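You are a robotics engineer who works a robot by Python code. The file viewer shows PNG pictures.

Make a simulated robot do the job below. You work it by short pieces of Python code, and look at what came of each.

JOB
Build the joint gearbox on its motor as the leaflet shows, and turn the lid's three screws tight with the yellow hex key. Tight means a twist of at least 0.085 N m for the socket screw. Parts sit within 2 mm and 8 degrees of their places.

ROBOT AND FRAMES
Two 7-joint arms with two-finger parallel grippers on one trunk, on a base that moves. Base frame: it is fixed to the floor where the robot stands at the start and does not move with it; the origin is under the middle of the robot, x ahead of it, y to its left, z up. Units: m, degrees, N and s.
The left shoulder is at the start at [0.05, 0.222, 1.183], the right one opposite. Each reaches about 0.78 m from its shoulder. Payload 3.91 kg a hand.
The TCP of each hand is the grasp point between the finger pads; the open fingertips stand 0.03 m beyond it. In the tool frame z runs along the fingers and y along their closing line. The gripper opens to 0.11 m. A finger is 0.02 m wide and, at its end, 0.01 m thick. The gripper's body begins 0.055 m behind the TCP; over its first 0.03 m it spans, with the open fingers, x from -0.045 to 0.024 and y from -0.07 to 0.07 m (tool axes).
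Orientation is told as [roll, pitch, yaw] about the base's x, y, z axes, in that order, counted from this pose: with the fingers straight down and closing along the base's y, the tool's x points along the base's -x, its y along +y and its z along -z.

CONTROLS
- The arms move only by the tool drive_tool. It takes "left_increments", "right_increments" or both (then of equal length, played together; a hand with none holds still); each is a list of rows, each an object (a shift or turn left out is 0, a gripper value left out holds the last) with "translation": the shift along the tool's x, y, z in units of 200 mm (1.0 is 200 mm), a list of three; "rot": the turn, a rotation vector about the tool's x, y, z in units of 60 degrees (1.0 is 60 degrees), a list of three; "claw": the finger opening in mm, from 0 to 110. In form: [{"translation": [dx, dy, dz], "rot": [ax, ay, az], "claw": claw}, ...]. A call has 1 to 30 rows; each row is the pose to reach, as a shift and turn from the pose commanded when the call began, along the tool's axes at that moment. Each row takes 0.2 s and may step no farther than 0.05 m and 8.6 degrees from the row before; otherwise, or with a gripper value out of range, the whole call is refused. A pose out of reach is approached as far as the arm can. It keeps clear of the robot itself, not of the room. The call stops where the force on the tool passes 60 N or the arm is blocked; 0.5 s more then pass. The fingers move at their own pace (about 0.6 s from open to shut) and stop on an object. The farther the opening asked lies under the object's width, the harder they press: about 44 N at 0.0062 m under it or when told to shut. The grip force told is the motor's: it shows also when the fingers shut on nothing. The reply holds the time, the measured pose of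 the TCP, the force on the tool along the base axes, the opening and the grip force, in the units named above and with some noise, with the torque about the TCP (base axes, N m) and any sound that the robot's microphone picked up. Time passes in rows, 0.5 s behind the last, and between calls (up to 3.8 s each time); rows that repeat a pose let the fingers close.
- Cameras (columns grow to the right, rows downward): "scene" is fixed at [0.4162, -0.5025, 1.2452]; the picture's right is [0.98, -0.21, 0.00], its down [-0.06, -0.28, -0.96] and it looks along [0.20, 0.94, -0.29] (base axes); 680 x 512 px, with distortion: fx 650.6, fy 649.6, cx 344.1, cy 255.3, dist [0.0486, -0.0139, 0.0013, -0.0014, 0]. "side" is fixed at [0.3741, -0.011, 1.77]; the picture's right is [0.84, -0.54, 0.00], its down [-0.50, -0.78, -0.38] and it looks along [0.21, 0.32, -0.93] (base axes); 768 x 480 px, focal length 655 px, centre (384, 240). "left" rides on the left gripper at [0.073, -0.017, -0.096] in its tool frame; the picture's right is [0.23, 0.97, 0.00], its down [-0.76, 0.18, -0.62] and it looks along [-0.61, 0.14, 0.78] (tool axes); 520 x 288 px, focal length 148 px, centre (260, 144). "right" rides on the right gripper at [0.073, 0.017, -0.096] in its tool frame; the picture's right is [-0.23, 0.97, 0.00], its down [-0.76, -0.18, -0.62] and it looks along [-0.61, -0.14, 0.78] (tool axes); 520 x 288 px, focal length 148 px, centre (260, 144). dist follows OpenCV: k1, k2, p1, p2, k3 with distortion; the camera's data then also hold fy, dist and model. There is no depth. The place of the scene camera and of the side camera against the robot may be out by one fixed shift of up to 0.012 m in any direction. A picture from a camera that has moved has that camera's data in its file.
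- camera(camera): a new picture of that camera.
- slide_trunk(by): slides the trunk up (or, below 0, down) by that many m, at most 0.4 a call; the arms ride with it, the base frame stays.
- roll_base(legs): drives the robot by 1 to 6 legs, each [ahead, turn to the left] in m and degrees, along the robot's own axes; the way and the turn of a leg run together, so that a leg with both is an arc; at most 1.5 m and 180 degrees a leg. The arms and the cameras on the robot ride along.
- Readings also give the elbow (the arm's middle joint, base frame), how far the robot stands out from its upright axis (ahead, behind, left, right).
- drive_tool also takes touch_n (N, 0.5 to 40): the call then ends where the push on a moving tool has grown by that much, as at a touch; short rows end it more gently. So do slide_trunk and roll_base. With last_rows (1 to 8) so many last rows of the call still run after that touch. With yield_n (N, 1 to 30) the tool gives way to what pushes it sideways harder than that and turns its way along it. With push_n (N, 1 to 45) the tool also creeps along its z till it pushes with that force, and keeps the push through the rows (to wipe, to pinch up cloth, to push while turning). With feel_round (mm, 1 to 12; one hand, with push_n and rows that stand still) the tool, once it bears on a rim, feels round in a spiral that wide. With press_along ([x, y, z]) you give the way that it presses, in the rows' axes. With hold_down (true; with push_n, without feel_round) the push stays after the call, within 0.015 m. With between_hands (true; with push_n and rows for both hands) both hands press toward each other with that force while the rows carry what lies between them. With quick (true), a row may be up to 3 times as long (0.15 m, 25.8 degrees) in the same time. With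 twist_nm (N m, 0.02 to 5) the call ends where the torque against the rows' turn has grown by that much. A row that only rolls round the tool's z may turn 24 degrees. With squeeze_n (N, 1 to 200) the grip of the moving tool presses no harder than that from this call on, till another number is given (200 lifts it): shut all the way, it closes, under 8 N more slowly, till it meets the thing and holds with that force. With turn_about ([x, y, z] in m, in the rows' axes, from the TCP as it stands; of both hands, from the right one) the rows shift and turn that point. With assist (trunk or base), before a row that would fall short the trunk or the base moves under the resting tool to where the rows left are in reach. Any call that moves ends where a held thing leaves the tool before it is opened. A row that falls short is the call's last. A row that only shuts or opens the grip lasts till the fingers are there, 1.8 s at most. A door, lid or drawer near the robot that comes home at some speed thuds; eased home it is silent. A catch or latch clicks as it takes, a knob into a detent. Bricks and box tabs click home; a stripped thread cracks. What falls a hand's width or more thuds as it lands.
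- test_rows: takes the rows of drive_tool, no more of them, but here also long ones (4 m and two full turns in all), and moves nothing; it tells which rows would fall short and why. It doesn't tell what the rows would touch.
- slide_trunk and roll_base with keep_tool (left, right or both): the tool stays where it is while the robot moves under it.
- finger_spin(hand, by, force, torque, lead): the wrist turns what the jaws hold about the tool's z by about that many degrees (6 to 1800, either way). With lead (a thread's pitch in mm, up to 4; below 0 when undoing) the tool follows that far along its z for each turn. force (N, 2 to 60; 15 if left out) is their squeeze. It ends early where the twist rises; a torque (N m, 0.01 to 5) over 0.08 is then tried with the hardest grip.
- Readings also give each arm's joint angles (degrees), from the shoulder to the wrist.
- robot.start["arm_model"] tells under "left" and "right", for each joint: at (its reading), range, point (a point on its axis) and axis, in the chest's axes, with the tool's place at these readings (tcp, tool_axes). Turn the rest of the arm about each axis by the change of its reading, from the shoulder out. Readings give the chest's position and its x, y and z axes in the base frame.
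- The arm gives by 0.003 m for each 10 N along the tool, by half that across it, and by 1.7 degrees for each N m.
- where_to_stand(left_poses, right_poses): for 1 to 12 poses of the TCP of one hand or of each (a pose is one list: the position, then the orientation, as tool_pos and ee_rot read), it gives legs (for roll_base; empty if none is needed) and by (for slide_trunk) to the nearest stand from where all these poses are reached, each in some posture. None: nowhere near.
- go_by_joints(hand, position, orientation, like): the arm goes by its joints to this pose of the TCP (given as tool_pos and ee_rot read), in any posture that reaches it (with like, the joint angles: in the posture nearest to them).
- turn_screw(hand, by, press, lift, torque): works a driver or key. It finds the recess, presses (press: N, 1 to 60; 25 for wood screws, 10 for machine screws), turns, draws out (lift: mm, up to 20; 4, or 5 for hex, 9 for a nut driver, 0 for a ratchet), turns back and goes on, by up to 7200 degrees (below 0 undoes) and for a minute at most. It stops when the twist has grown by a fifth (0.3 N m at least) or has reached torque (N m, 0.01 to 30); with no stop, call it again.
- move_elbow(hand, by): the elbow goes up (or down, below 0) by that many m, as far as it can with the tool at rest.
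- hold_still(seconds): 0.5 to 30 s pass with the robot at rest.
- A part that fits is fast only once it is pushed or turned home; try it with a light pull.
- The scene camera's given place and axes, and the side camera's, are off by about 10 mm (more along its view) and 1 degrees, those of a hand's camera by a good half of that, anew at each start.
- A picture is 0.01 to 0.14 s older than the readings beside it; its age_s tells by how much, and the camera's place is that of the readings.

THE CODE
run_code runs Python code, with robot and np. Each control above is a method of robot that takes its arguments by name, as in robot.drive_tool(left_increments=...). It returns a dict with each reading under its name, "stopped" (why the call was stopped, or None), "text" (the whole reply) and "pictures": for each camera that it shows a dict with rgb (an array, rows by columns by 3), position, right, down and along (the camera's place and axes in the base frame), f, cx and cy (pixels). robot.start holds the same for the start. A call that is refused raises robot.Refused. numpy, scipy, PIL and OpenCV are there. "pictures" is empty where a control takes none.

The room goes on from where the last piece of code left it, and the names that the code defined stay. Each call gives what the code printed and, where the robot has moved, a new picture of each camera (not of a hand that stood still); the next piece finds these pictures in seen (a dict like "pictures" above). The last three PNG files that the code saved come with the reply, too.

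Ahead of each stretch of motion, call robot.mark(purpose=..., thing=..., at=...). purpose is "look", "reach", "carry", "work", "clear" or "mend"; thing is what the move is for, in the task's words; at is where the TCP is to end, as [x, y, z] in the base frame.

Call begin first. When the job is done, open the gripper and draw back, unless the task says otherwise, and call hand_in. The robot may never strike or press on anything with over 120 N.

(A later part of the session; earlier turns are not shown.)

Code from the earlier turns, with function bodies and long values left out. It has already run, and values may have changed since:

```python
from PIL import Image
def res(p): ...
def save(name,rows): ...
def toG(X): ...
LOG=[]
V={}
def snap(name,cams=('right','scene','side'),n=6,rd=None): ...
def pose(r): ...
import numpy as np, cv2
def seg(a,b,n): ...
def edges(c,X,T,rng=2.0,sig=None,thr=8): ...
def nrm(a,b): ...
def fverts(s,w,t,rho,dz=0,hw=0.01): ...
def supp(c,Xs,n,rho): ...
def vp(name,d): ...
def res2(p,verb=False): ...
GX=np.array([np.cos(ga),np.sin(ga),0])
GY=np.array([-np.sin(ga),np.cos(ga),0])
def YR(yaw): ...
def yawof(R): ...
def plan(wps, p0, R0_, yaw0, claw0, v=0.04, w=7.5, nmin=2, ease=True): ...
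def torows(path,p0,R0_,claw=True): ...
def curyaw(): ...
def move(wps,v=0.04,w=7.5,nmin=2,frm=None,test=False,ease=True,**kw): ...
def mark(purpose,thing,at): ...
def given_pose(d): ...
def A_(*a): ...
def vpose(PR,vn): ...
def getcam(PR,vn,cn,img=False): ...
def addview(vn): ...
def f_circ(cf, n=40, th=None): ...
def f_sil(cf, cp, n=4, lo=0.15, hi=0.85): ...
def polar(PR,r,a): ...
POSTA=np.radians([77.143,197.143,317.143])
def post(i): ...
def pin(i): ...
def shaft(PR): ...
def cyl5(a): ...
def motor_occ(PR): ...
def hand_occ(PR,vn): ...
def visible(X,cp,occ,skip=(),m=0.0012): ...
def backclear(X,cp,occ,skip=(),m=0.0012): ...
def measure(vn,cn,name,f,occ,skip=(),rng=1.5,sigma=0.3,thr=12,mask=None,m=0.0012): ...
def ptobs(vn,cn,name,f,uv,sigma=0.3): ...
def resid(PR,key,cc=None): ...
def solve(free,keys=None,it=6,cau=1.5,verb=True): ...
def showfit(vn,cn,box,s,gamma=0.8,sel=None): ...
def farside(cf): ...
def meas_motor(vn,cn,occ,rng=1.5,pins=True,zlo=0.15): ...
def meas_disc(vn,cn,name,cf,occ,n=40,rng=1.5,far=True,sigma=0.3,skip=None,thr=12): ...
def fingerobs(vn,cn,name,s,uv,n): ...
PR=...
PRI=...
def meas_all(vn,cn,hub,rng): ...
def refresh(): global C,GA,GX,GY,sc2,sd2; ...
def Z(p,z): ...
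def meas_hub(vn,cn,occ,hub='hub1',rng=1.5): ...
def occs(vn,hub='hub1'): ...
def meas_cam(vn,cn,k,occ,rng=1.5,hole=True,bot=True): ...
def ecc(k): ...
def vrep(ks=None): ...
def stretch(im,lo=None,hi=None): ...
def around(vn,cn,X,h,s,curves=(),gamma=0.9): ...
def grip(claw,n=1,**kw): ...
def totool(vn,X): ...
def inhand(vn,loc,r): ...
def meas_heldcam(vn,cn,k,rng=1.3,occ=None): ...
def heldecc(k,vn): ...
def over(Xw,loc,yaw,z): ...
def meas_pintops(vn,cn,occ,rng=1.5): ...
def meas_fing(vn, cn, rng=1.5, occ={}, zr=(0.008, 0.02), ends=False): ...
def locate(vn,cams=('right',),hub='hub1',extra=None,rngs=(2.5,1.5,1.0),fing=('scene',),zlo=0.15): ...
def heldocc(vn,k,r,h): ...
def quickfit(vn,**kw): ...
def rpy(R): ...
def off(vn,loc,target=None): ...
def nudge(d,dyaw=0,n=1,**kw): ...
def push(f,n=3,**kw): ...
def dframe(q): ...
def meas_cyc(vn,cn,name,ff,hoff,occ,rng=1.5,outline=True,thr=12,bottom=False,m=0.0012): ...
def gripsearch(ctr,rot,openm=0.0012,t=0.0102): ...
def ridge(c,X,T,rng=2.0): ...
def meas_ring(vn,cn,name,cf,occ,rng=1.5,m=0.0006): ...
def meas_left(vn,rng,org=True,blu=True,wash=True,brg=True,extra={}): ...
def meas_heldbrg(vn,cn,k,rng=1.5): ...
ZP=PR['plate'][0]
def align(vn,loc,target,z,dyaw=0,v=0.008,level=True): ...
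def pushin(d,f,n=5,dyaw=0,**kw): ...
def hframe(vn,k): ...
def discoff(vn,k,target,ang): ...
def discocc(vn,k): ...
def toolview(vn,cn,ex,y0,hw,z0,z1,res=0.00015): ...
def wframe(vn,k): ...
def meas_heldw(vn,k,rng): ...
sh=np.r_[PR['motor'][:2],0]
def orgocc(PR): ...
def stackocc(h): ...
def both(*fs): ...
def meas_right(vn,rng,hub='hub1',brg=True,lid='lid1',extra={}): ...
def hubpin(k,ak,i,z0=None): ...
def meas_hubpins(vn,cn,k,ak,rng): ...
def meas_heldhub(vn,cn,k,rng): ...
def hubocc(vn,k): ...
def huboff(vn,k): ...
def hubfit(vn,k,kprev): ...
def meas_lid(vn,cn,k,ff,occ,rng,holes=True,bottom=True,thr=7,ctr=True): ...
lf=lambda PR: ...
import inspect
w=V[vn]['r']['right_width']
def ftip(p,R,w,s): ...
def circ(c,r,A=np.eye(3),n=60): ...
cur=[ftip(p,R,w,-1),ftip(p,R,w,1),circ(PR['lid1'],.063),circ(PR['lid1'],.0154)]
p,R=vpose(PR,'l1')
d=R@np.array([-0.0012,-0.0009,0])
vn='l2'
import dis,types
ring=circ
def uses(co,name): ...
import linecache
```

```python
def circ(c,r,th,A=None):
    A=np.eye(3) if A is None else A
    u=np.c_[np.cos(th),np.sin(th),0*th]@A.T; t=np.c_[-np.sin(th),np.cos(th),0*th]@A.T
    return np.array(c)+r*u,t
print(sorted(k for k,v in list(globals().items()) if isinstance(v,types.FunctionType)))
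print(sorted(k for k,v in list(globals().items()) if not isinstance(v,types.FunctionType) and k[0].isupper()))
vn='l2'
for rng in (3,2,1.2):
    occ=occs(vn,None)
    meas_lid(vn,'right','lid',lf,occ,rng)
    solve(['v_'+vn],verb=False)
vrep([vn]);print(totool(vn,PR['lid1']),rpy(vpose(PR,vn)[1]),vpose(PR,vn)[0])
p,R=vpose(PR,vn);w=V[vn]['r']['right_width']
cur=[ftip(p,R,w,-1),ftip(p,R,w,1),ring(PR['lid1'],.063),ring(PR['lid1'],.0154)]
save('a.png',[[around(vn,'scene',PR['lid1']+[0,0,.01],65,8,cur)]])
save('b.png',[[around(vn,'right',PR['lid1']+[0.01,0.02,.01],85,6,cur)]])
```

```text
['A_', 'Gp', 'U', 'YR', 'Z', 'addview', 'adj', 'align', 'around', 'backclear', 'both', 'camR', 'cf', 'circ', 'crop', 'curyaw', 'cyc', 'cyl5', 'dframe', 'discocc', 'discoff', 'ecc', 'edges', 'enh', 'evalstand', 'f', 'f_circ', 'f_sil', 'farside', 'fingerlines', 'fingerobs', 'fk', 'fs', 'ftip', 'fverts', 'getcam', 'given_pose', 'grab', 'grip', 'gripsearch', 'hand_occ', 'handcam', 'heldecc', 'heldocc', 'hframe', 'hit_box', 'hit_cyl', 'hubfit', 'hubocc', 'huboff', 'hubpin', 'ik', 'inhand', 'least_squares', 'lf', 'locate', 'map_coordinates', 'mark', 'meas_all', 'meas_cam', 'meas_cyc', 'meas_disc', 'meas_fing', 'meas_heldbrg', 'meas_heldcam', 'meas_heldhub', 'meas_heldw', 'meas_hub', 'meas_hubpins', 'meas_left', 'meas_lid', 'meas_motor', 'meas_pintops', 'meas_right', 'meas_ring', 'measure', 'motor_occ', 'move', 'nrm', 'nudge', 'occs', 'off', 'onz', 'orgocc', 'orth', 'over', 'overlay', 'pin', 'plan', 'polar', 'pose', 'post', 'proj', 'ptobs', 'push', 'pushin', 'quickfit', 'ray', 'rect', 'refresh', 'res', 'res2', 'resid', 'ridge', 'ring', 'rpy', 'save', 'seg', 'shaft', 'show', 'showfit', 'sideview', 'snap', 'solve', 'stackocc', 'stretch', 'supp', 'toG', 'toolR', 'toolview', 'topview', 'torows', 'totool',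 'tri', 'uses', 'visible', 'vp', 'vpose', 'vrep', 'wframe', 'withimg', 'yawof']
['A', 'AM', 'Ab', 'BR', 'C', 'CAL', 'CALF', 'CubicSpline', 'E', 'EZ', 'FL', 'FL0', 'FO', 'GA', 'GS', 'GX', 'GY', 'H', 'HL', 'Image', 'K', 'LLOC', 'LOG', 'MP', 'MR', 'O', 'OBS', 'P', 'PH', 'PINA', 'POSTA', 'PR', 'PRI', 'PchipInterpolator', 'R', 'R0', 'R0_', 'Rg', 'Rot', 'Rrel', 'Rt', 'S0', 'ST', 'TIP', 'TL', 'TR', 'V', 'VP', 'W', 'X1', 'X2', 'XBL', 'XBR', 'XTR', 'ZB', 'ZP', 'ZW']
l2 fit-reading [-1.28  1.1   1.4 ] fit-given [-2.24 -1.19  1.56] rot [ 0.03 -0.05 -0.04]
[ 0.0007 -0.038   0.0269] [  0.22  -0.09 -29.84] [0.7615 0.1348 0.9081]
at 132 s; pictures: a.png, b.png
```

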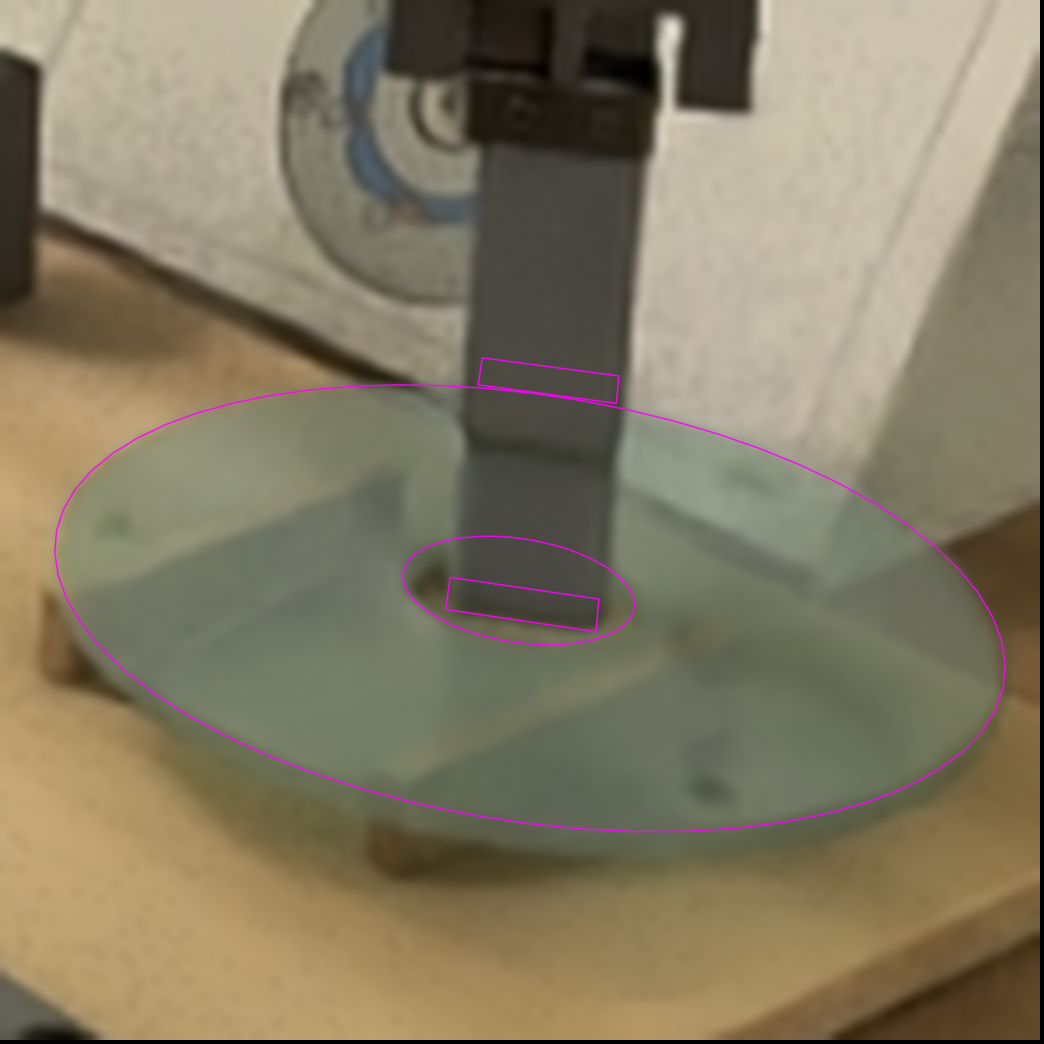

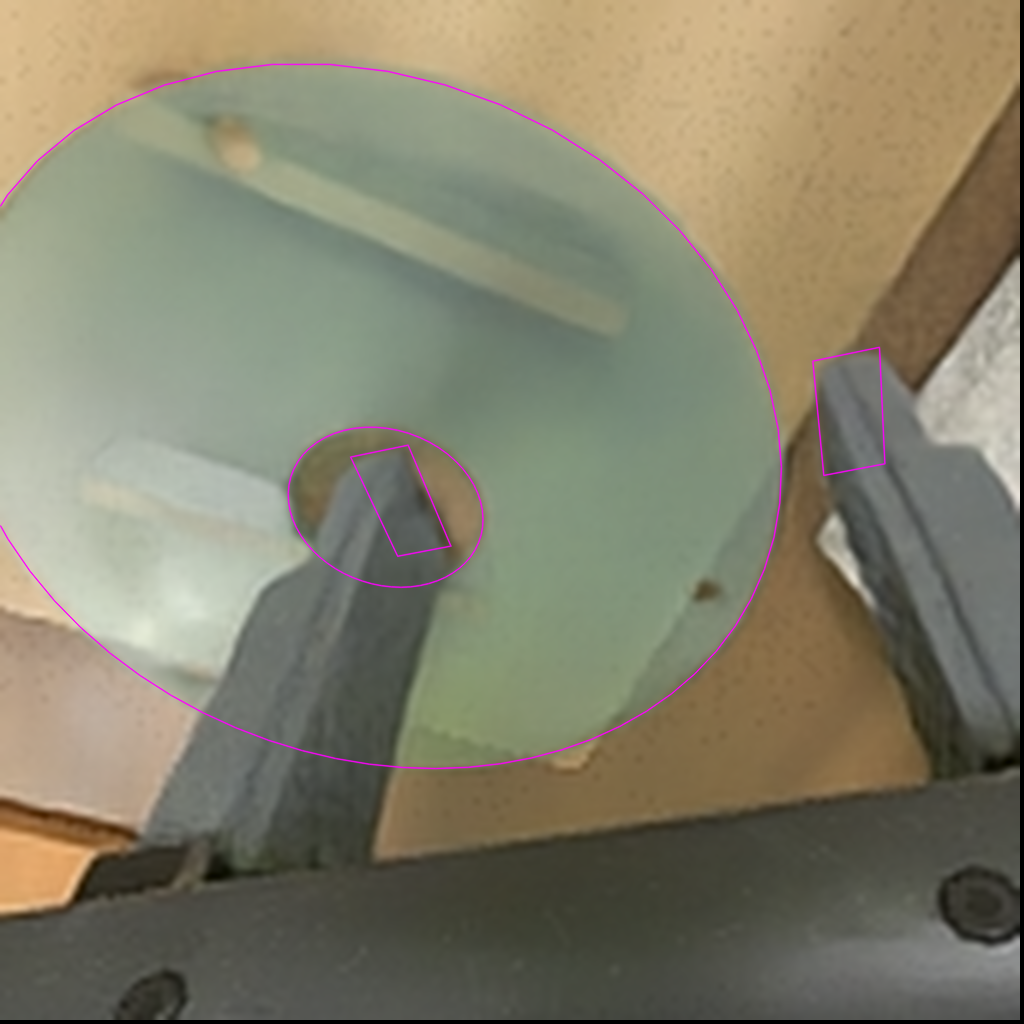

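```python
r=grip(42,squeeze_n=25)
vn='lg';snap(vn,('right','scene'));addview(vn)
PR['v_lg']=PR['v_l2'].copy()
p,R=vpose(PR,vn)
print(totool(vn,PR['lid1']))
print(PRI.get('hh'),PRI.get('lid1'))
ang=PR['la1'][0]-np.radians(yawof(R))
PR['hl']=np.r_[0,-0.0372,0.0269,ang,0,0]
if 'hh' in PRI: print(PRI['hh'])
print(hframe(vn,'hl')(PR),lf(PR))
```

```text
None | time_s=133.1 tool_pos=[0.7628, 0.1338, 0.9065] ee_rot=[0.3, -0.1, -29.8] force=[0.6, 0.3, 0.2] torque=[0.0, 0.01, 0.0] width=0.0498 grasp_force=21.9 joint angles=[77.2, 48.3, -85.8, 70.1, -96.2, 81.8, -102.1]
    ["right joints allow a turn about the tool's z of: [270.0, -70.0]"]
[ 0.0007 -0.0381  0.0267]
(array([-0.0007,  0.    ,  0.0341, -0.9956,  0.    ,  0.    ]), array([0.002 , 0.001 , 0.0005, 0.05  , 0.005 , 0.005 ])) None
(array([-0.0007,  0.    ,  0.0341, -0.9956,  0.    ,  0.    ]), array([0.002 , 0.001 , 0.0005, 0.05  , 0.005 , 0.005 ]))
(array([0.7431, 0.1027, 0.8809]), array([[ 0.882 , -0.4712, -0.0028],
       [ 0.4712,  0.882 , -0.0021],
       [ 0.0034,  0.0005,  1.    ]])) (array([0.7421, 0.1022, 0.8811]), array([[ 0.882 , -0.4712,  0.    ],
       [ 0.4712,  0.882 ,  0.    ],
       [ 0.    ,  0.    ,  1.    ]]))
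at 133 s; pictures: scene, right, side
```

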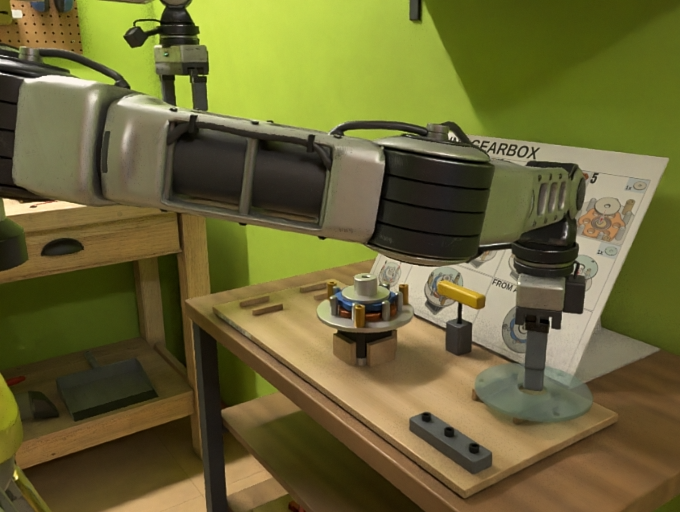

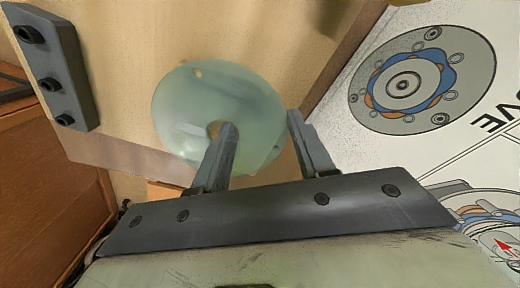

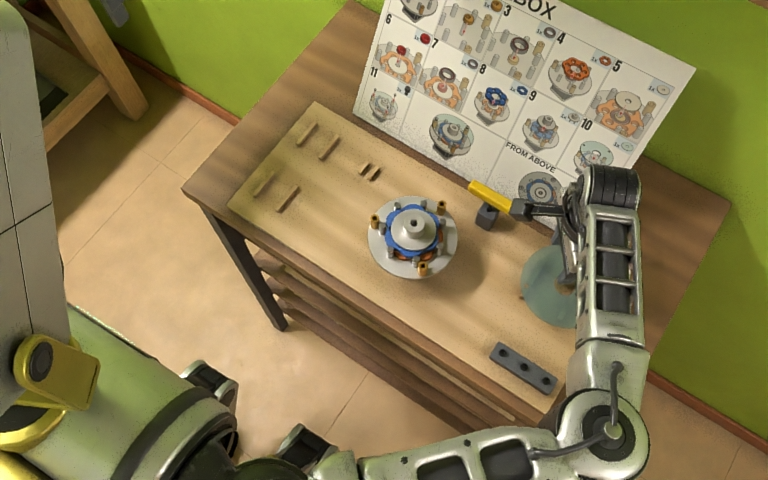

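```python
PRI['hl']=(PR['hl'].copy(),np.array([.002,.002,.001,.05,.01,.01]))
for rng in (2.5,1.5,1.0):
    meas_lid('lg','right','lid',hframe('lg','hl'),occs('lg',None),rng)
    solve(['hl'],verb=False)
print(np.round(PR['hl'][:3]*1e3,2),np.round(np.degrees(PR['hl'][3:]),2))
c,A_l=hframe('lg','hl')(PR);print(toG(c),np.degrees(np.arctan2(A_l[1,0],A_l[0,0])-PR['motor'][2])%120)
save('a.png',[[showfit('lg','right',(140,40,320,190),6)]])
save('b.png',[[around('lg','scene',PR['lid1']+[0,0,.01],65,8,[ring(c,.063,A_l),ring(c,.0154,A_l)])]])
print(POSTA,np.degrees(PR['motor'][2]),[post(i)(PR) for i in range(3)])
```

```text
[  0.   -37.64  26.65] [57.99 -0.49  0.68]
[0.2116 0.075  0.8812] 95.06954486951221
[1.3464 3.4408 5.5352] -66.9261598325169 [(array([0.6449, 0.2773]), np.float64(0.006375269114137265), np.float64(0.9241867063255302), np.float64(0.9486619615278227)), (array([0.5556, 0.3094]), np.float64(0.006375269114137265), np.float64(0.9241867063255302), np.float64(0.9486619615278227)), (array([0.5724, 0.216 ]), np.float64(0.006375269114137265), np.float64(0.9241867063255302), np.float64(0.9486619615278227))]
at 133 s; pictures: a.png, b.png
```

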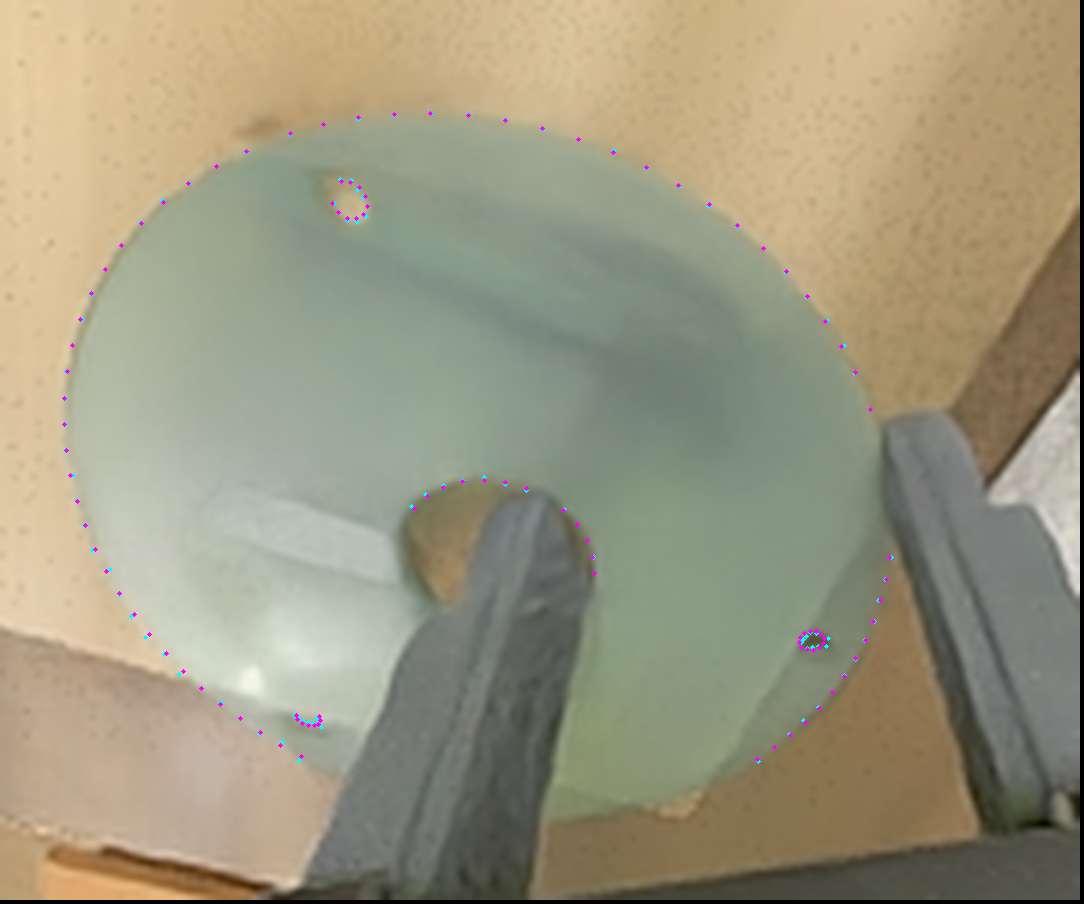

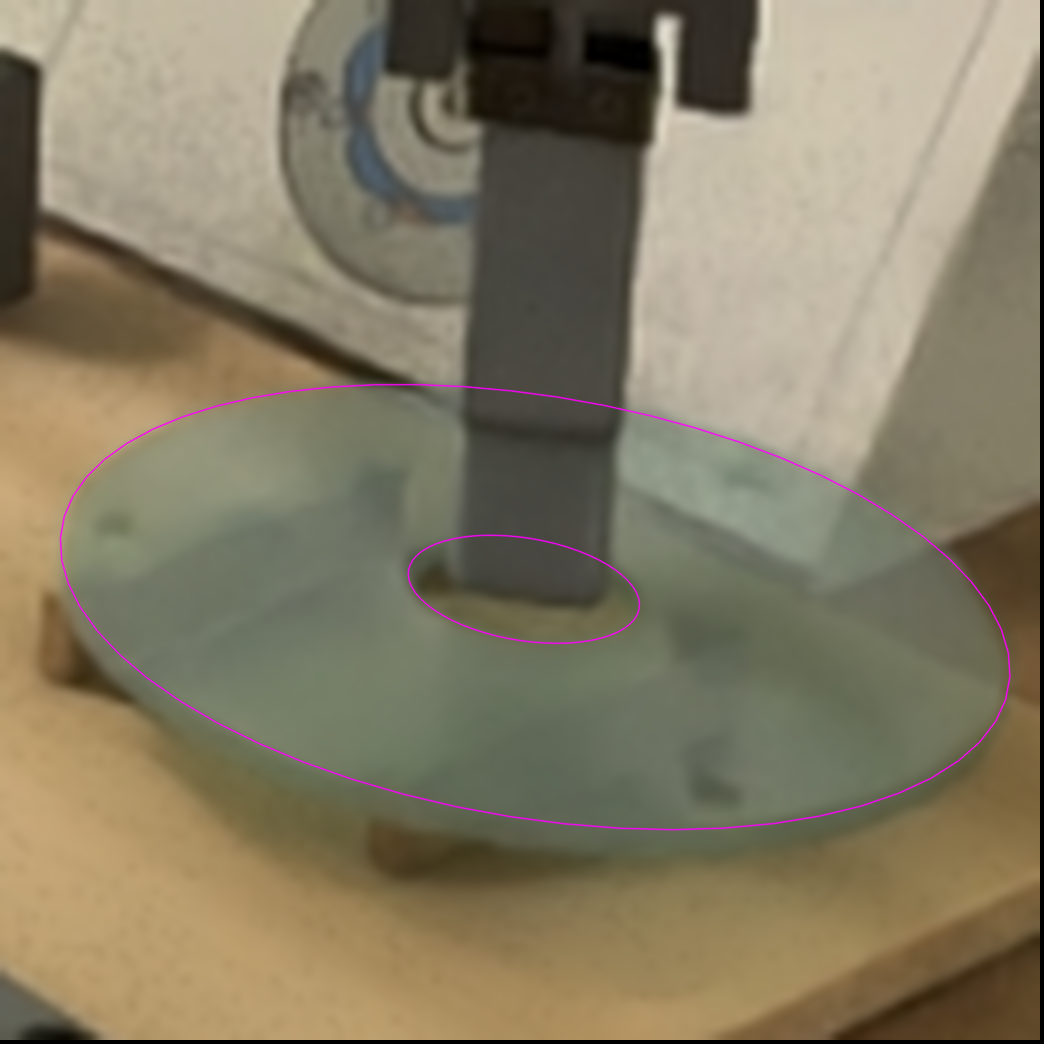

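```python
p,R=pose(LOG[-1])
boss=sh+np.r_[(GX*0.0001+GY*0.0004)[:2]] if len(sh)==2 else sh+GX*0.0001+GY*0.0004
print(boss)
yl=-47.8
tgt=over(boss,PR['hl'][:2],yl,0.9683+0.0303+0.006)
mark('carry','lid',Z(tgt,0.9983))
D=tgt-p
r=move([(Z(p,0.935),-29.8),(Z(p+D*0.06,0.99),-31),(Z(p+D*0.4,1.018),-38),(Z(p+D*0.92,1.018),-47),(tgt,yl)],v=0.028)
vn='l3';snap(vn);addview(vn)
Image.fromarray(cv2.resize(V[vn]['right']['rgb'],None,fx=3,fy=3,interpolation=cv2.INTER_CUBIC)).save('a.png')
save('b.png',[[around(vn,'scene',Z(boss,.96),65,8)]])
```

```text
[0.5914 0.2676 0.    ]
None | time_s=136.2 tool_pos=[0.6192, 0.293, 1.0039] ee_rot=[0.2, 0.1, -47.5] force=[0.7, 0.8, -0.8] torque=[0.05, -0.05, -0.02] width=0.0499 grasp_force=26.2 joint angles=[86.1, 34.3, -83.4, 93.4, -93.0, 94.4, -47.4]
    ["right joints allow a turn about the tool's z of: [220.0, -120.0]"]
at 136 s; pictures: scene, right, side, a.png, b.png
```

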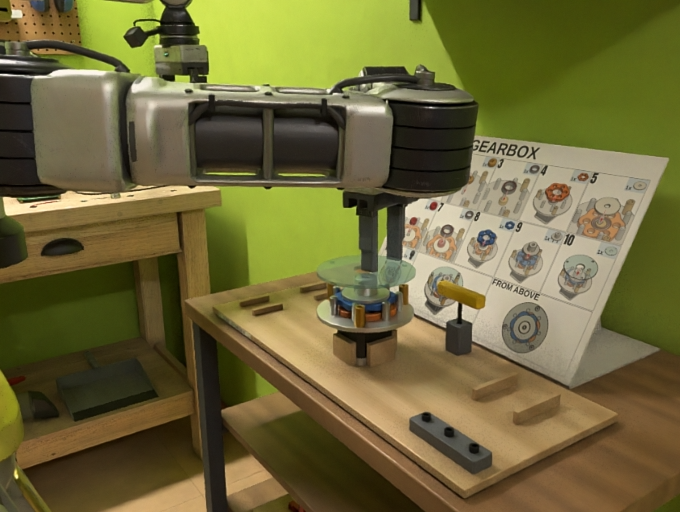

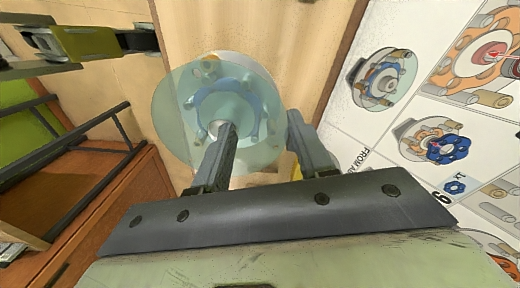

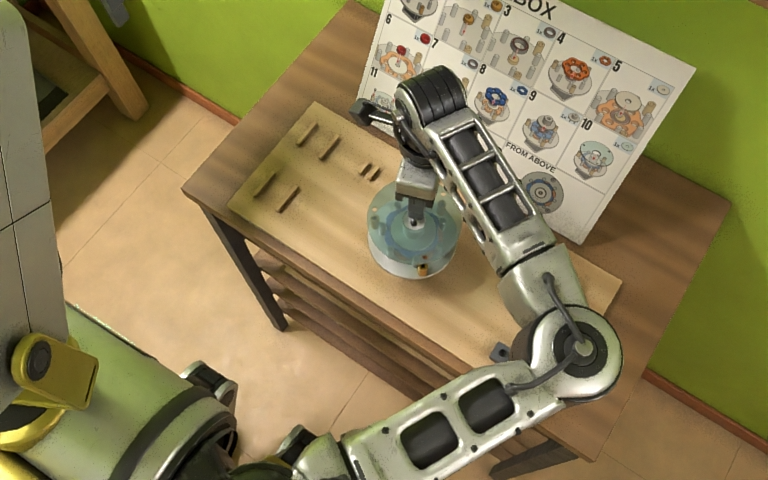

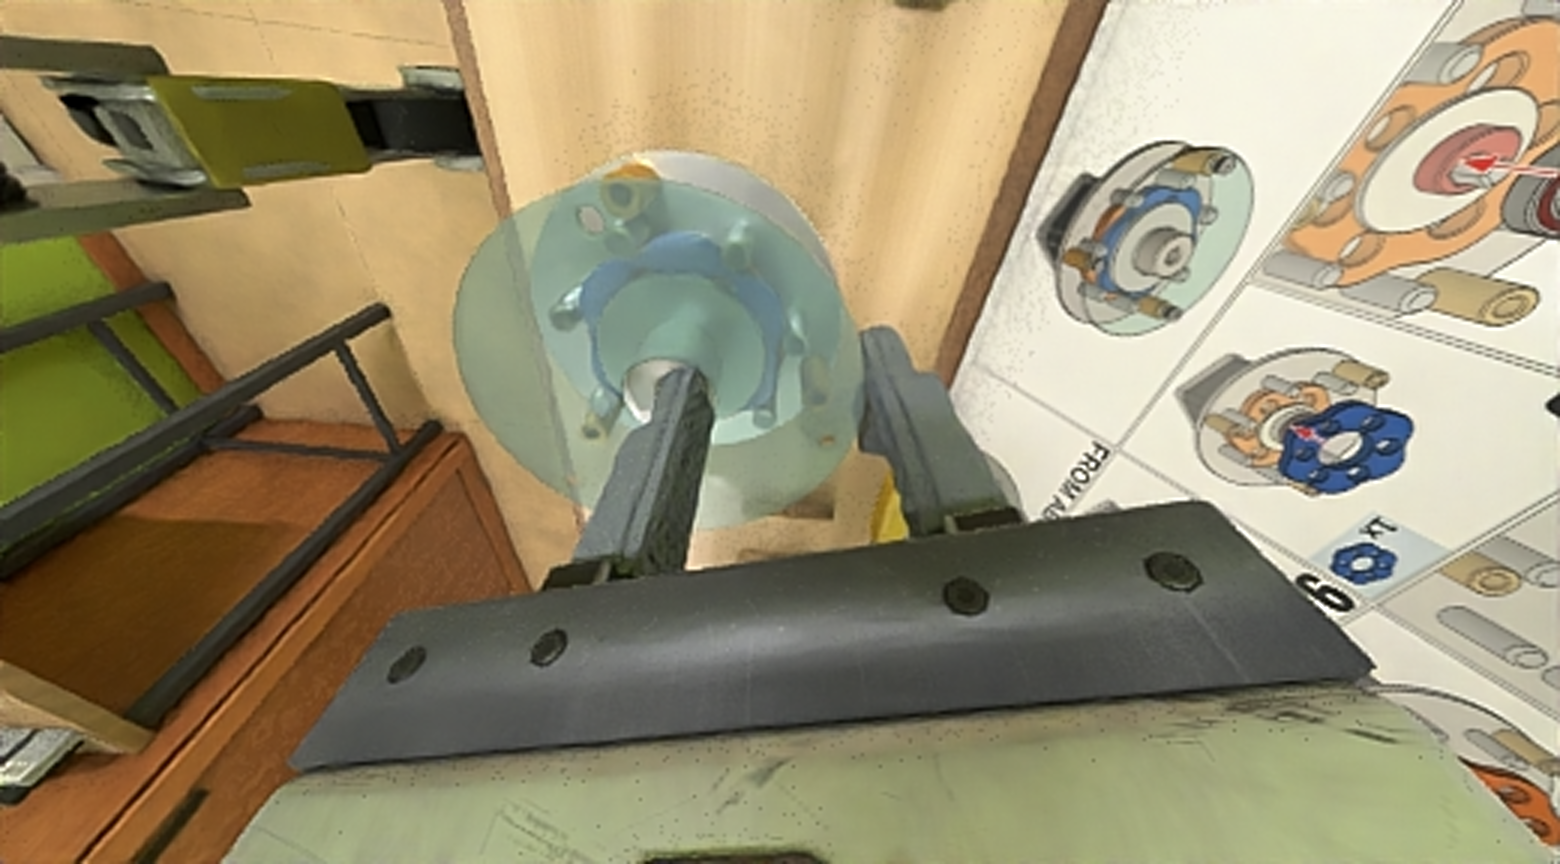

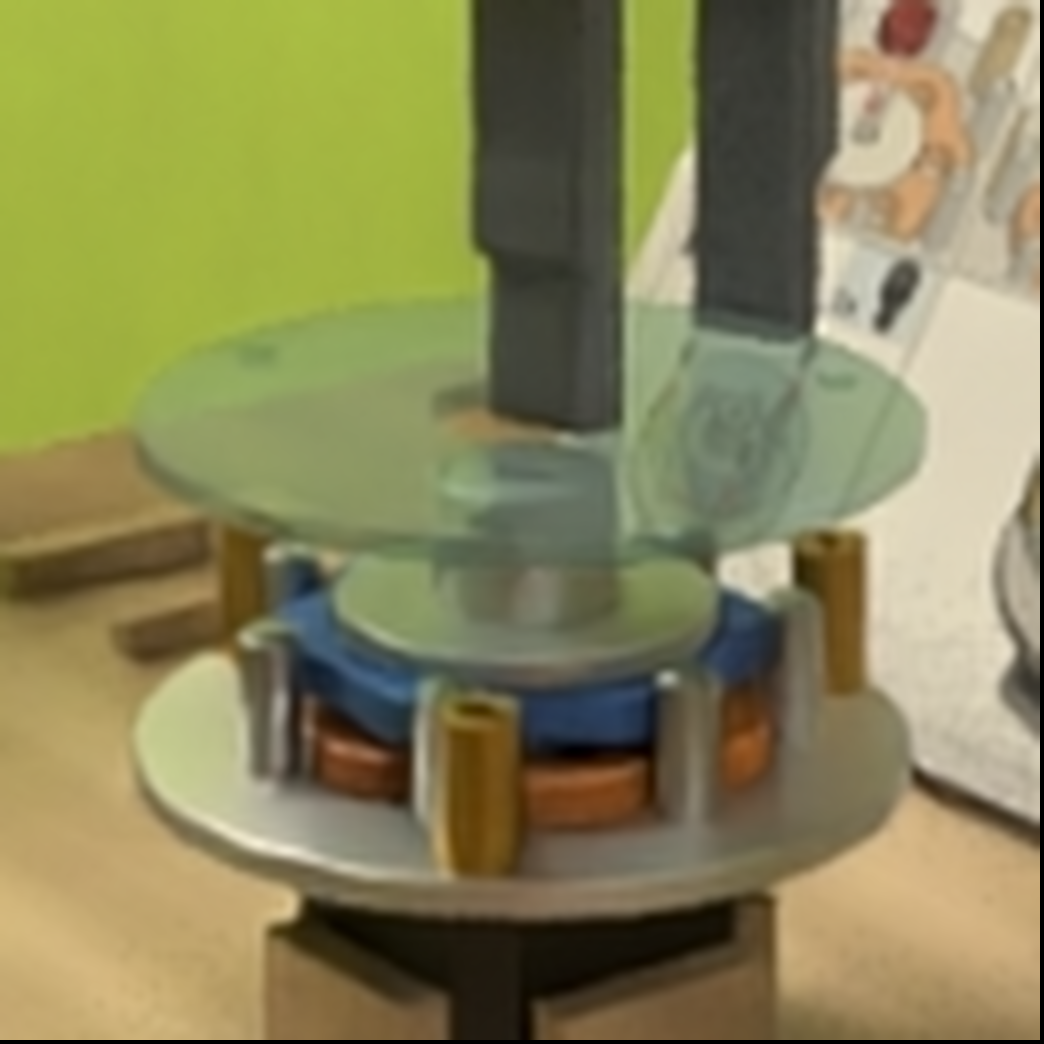

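```python
def src(name):
    for k in reversed(list(linecache.cache)):
        if k.startswith('code'):
            L=linecache.cache[k][2]
            for i,l in enumerate(L):
                if l.startswith('def %s('%name) or l.startswith(name+'=lambda'):
                    j=i+1
                    while j<len(L) and L[j].startswith(' '): j+=1
                    print(''.join(L[i:j]));return
for n_ in ['meas_motor','meas_pintops','meas_hub','measure','solve','occs','motor_occ','meas_heldhub','addview','vpose','getcam','meas_disc','f_sil','ptobs']: src(n_)
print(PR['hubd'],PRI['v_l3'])
```

```text
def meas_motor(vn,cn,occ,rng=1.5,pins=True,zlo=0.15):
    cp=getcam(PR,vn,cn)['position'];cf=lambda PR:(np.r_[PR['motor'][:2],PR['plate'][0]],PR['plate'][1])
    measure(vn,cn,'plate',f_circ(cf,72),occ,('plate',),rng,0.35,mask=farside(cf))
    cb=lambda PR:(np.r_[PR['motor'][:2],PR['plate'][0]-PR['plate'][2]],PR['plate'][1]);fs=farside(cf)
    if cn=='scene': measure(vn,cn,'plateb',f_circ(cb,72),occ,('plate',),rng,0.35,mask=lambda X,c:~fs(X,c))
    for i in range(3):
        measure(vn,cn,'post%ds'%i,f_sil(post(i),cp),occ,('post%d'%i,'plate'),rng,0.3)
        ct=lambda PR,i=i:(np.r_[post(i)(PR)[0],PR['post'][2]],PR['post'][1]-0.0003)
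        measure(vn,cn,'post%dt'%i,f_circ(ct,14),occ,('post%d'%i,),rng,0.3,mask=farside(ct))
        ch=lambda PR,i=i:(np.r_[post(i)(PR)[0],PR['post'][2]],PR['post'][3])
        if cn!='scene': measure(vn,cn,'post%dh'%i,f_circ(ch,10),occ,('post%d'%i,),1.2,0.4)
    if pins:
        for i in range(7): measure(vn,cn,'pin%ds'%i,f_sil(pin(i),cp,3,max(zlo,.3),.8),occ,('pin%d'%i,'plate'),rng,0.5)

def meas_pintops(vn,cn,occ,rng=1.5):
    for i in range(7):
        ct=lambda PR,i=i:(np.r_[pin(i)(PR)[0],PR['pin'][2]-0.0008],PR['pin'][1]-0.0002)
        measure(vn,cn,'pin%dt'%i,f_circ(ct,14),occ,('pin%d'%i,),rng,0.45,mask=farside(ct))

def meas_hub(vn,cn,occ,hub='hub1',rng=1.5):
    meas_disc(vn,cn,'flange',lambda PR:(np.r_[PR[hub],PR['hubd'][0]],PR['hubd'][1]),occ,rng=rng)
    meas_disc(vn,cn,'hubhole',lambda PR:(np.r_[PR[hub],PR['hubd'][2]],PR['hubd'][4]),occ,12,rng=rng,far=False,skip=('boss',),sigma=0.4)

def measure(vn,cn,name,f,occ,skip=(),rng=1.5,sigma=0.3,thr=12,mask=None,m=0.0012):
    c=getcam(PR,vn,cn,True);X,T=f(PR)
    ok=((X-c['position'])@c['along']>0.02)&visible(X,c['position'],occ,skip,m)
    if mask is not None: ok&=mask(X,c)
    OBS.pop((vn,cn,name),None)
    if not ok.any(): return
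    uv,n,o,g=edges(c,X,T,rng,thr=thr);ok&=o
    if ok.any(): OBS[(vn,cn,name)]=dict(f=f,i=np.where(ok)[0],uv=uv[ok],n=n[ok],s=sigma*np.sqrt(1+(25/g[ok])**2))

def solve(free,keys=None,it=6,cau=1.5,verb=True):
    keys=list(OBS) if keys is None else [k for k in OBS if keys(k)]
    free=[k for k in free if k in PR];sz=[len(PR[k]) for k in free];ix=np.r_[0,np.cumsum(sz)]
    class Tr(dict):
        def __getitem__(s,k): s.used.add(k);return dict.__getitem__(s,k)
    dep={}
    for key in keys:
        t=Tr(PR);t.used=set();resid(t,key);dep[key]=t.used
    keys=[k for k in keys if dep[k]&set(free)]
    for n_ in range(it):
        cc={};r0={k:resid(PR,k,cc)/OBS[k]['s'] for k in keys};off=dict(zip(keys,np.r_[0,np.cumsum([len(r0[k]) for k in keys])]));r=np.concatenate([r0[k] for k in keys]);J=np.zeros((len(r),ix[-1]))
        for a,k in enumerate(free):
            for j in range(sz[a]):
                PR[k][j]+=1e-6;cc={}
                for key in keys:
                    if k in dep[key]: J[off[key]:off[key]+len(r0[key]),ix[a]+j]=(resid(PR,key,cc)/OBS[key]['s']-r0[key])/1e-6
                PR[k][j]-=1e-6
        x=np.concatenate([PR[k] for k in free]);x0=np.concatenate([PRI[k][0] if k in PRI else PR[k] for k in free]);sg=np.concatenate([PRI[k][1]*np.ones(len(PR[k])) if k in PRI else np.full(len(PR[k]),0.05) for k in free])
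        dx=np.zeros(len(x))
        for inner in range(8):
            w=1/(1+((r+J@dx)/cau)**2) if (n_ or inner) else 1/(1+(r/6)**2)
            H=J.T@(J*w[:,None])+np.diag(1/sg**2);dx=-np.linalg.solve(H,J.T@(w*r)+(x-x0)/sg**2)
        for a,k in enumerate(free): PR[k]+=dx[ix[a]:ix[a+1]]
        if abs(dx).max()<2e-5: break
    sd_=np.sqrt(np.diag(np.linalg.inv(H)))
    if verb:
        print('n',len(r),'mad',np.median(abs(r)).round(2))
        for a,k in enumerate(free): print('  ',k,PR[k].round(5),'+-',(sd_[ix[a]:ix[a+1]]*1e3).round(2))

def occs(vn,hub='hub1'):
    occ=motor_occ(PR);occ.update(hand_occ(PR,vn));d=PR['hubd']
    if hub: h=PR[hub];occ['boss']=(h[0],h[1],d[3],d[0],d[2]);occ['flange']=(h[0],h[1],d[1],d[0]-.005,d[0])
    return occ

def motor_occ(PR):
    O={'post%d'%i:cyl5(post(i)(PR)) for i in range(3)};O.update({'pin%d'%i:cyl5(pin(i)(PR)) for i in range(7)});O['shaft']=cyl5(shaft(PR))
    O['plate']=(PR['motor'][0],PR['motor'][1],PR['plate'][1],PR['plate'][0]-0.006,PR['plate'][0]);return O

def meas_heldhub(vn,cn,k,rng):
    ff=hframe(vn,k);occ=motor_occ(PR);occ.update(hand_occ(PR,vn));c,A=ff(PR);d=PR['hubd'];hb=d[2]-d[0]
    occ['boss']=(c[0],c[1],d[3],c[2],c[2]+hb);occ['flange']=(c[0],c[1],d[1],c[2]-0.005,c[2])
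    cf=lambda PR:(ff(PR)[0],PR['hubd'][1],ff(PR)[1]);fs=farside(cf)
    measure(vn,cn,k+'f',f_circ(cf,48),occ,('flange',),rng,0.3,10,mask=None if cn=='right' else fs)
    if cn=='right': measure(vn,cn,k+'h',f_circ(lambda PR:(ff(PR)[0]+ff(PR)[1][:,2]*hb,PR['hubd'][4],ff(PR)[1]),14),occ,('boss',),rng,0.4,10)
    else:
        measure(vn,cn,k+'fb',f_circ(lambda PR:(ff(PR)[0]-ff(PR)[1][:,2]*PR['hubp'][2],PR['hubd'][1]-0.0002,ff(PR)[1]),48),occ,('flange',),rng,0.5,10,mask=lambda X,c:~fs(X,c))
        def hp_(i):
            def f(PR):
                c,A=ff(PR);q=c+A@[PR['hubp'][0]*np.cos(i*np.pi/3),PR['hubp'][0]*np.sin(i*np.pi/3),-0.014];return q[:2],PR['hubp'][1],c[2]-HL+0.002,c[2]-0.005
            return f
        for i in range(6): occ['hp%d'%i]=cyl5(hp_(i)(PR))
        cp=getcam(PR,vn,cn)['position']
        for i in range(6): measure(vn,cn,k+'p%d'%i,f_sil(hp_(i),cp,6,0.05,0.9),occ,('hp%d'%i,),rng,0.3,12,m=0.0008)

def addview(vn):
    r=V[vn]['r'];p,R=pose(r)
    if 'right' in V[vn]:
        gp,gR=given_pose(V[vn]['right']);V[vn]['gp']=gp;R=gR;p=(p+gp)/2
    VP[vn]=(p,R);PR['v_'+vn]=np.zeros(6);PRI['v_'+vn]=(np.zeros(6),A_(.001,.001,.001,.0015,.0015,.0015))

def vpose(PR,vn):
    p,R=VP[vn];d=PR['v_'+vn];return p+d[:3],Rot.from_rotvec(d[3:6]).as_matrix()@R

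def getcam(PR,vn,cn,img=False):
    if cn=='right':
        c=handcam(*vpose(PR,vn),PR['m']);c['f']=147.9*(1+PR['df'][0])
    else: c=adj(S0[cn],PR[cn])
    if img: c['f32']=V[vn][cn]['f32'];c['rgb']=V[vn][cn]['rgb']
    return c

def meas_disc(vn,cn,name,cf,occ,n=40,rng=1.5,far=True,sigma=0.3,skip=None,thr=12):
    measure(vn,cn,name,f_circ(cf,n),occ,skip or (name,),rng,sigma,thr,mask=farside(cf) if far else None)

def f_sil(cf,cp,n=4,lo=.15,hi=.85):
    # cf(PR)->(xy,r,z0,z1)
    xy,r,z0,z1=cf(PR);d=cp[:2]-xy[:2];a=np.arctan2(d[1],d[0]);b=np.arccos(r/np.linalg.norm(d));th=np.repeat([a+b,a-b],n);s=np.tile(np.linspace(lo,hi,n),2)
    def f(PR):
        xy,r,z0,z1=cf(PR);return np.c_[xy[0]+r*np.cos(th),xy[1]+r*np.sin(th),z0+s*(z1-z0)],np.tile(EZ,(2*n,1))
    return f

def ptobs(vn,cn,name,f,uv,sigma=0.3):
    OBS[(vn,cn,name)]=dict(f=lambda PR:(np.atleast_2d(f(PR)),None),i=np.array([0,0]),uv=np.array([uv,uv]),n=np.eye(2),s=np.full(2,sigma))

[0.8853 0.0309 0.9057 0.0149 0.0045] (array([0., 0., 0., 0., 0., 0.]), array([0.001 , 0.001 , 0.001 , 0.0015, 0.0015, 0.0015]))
at 136 s; pictures: none, as the robot has not moved
```

```python
PR['hubP']=np.r_[boss[:2],0.9478];PRI['hubP']=(PR['hubP'].copy(),np.array([.0005,.0005,.0003]))
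def asm_occ(PR):
    h=PR['hubP'];return {'stack':(PR['motor'][0],PR['motor'][1],0.0405,ZP,0.943),'flange':(h[0],h[1],0.0309,h[2]-0.0047,h[2]),'boss':(h[0],h[1],0.0148,h[2],h[2]+0.0205)}
def meas_hubP(vn,cn,occ,rng,thr=8):
    cf=lambda PR:(PR['hubP'],PR['hubd'][1])
    measure(vn,cn,'Pfl',f_circ(cf,48),occ,('flange',),rng,0.3,thr,mask=farside(cf))
    cp=getcam(PR,vn,cn)['position']
    measure(vn,cn,'Pbs',f_sil(lambda PR:(PR['hubP'][:2],PR['bossr'][0],PR['hubP'][2],PR['hubP'][2]+0.0205),cp,5,0.3,0.85),occ,('boss',),rng,0.35,thr)
PR['bossr']=np.array([0.0147]);PRI['bossr']=(PR['bossr'].copy(),0.0003)
PR['hl3']=PR['hl'].copy();PRI['hl3']=(PR['hl'].copy(),np.array([.0005,.0005,.0004,.01,.01,.01]))
vn='l3'
for rng in (2.5,1.5,1.0):
    occ=occs(vn,None);occ.update(asm_occ(PR))
    meas_motor(vn,'right',occ,rng,zlo=0.6);meas_pintops(vn,'right',occ,rng)
    meas_hubP(vn,'right',occ,rng)
    meas_fing(vn,'scene',rng,{})
    o2=hand_occ(PR,vn)
    for cn in ('right','scene'): meas_lid(vn,cn,'lid',hframe(vn,'hl3'),o2,rng,holes=(cn=='right'),ctr=(cn=='right'))
    o1=motor_occ(PR);o1.update(asm_occ(PR))
    for cn in ('scene','side'): meas_hubP('l1',cn,o1,rng)
    solve(['v_'+vn,'hl3','hubP','bossr'],verb=(rng==1.0))
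vrep([vn])
def lidoff(ff):
    c,A=ff(PR);d=c-PR['hubP'];a=(np.degrees(np.arctan2(A[1,0],A[0,0])-PR['motor'][2]-POSTA[0])+60)%120-60
    print('lid-boss G mm',round(d@GX*1e3,2),round(d@GY*1e3,2),'lid-shaft',np.round(toG(c)[:2]*1e3-toG(Z(PR['motor'],0))[:2]*1e3,2),'top z',round(c[2],4),'ang',round(a,2),'tilt',np.round(np.degrees(A[:2,2]),2));return d,a
lidoff(hframe(vn,'hl3'));print(np.round(PR['hl3'][:3]*1e3,2),np.round(np.degrees(PR['hl3'][3:]),2))
save('a.png',[[showfit(vn,'right',(140,40,320,190),6)]])
save('b.png',[[showfit(vn,'scene',(300,220,430,340),8)]])
save('c.png',[[showfit('l1','scene',(315,260,420,340),6),showfit('l1','side',(365,190,465,285),6)]])
```

```text
n 408 mad 0.5
   v_l3 [-0.0008  0.0003  0.0002 -0.0005 -0.0034 -0.0006] +- [0.09 0.12 0.14 1.28 1.12 1.16]
   hl3 [ 0.     -0.0375  0.0262  1.0185 -0.0066  0.0083] +- [0.06 0.08 0.1  2.41 1.72 2.11]
   hubP [0.591  0.2674 0.9476] +- [0.07 0.11 0.12]
   bossr [0.0144] +- [0.12]
l3 fit-reading [0.29 0.57 0.48] fit-given [-1.98  0.12 -0.12] rot [-0.03 -0.2  -0.03]
lid-boss G mm -0.38 1.18 lid-shaft [-0.24  1.18] top z 0.978 ang 0.66 tilt [ 0.29 -0.14]
[  0.01 -37.54  26.19] [58.36 -0.38  0.47]
at 136 s; pictures: a.png, b.png, c.png
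```

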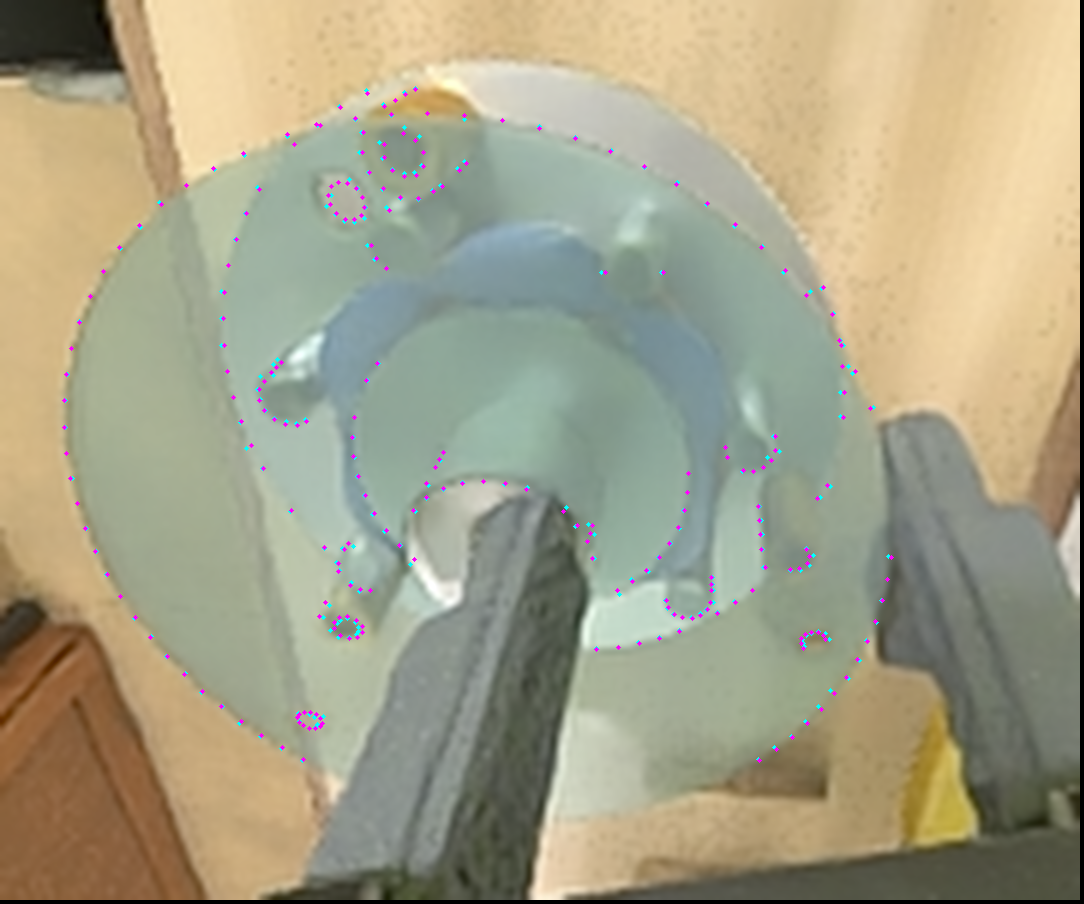

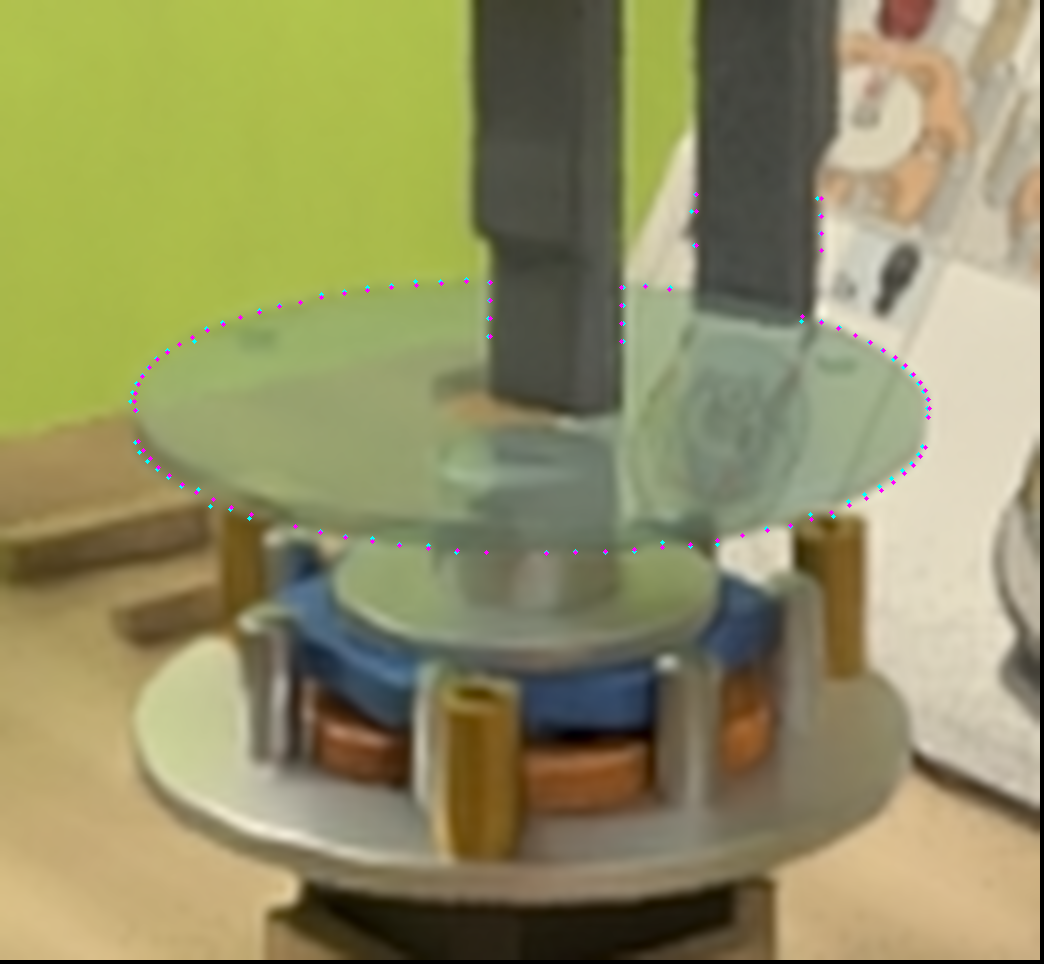

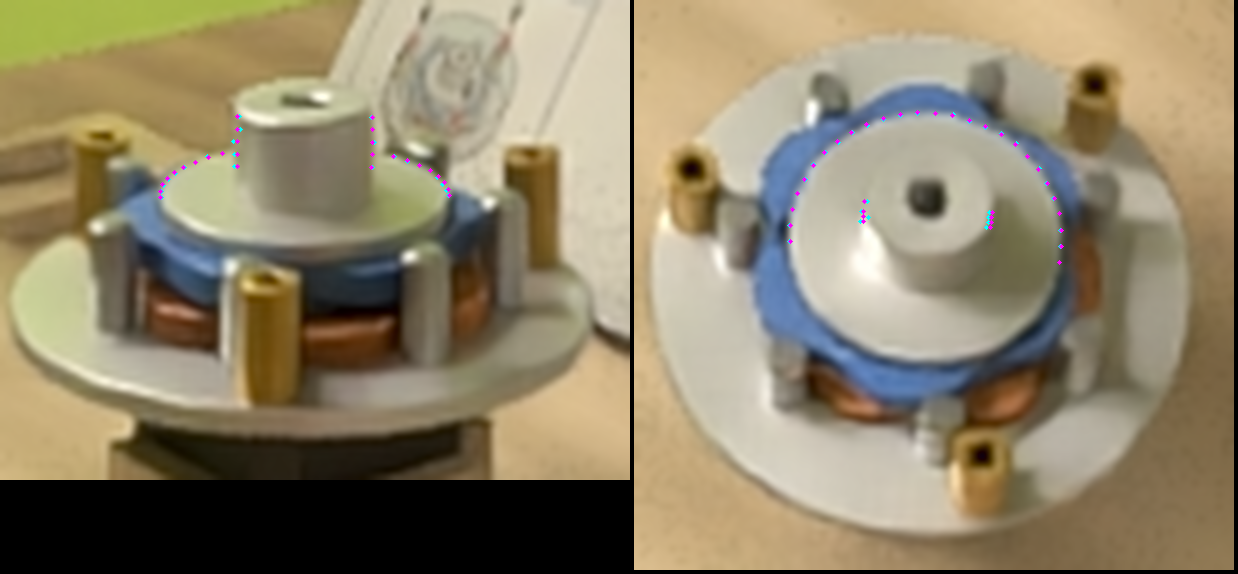

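```python
def holecurves(ff,r=0.0028):
    c,A=ff(PR);out=[];cs=[]
    for i in range(3):
        a=i*2*np.pi/3;q=c+A@[PR['post'][0]*np.cos(a),PR['post'][0]*np.sin(a),0];cs.append(q)
        out+=[ring(q,r,A),ring(q-A[:,2]*PR['lidt'][0],r,A)]
    return out,cs
rows=[]
for vn_,k_ in (('l3','hl3'),('lg','hl')):
    cu,cs=holecurves(hframe(vn_,k_))
    rows.append([around(vn_,'right',q,10,13) for q in cs]+[around(vn_,'right',q,10,13,cu) for q in cs])
cu,cs=holecurves(hframe('l3','hl3'))
for cn in ('scene','side'):
    rows.append([around('l3',cn,q,10,13) for q in cs]+[around('l3',cn,q,10,13,cu) for q in cs])
save('a.png',rows)
```

```text
at 136 s; pictures: a.png
```

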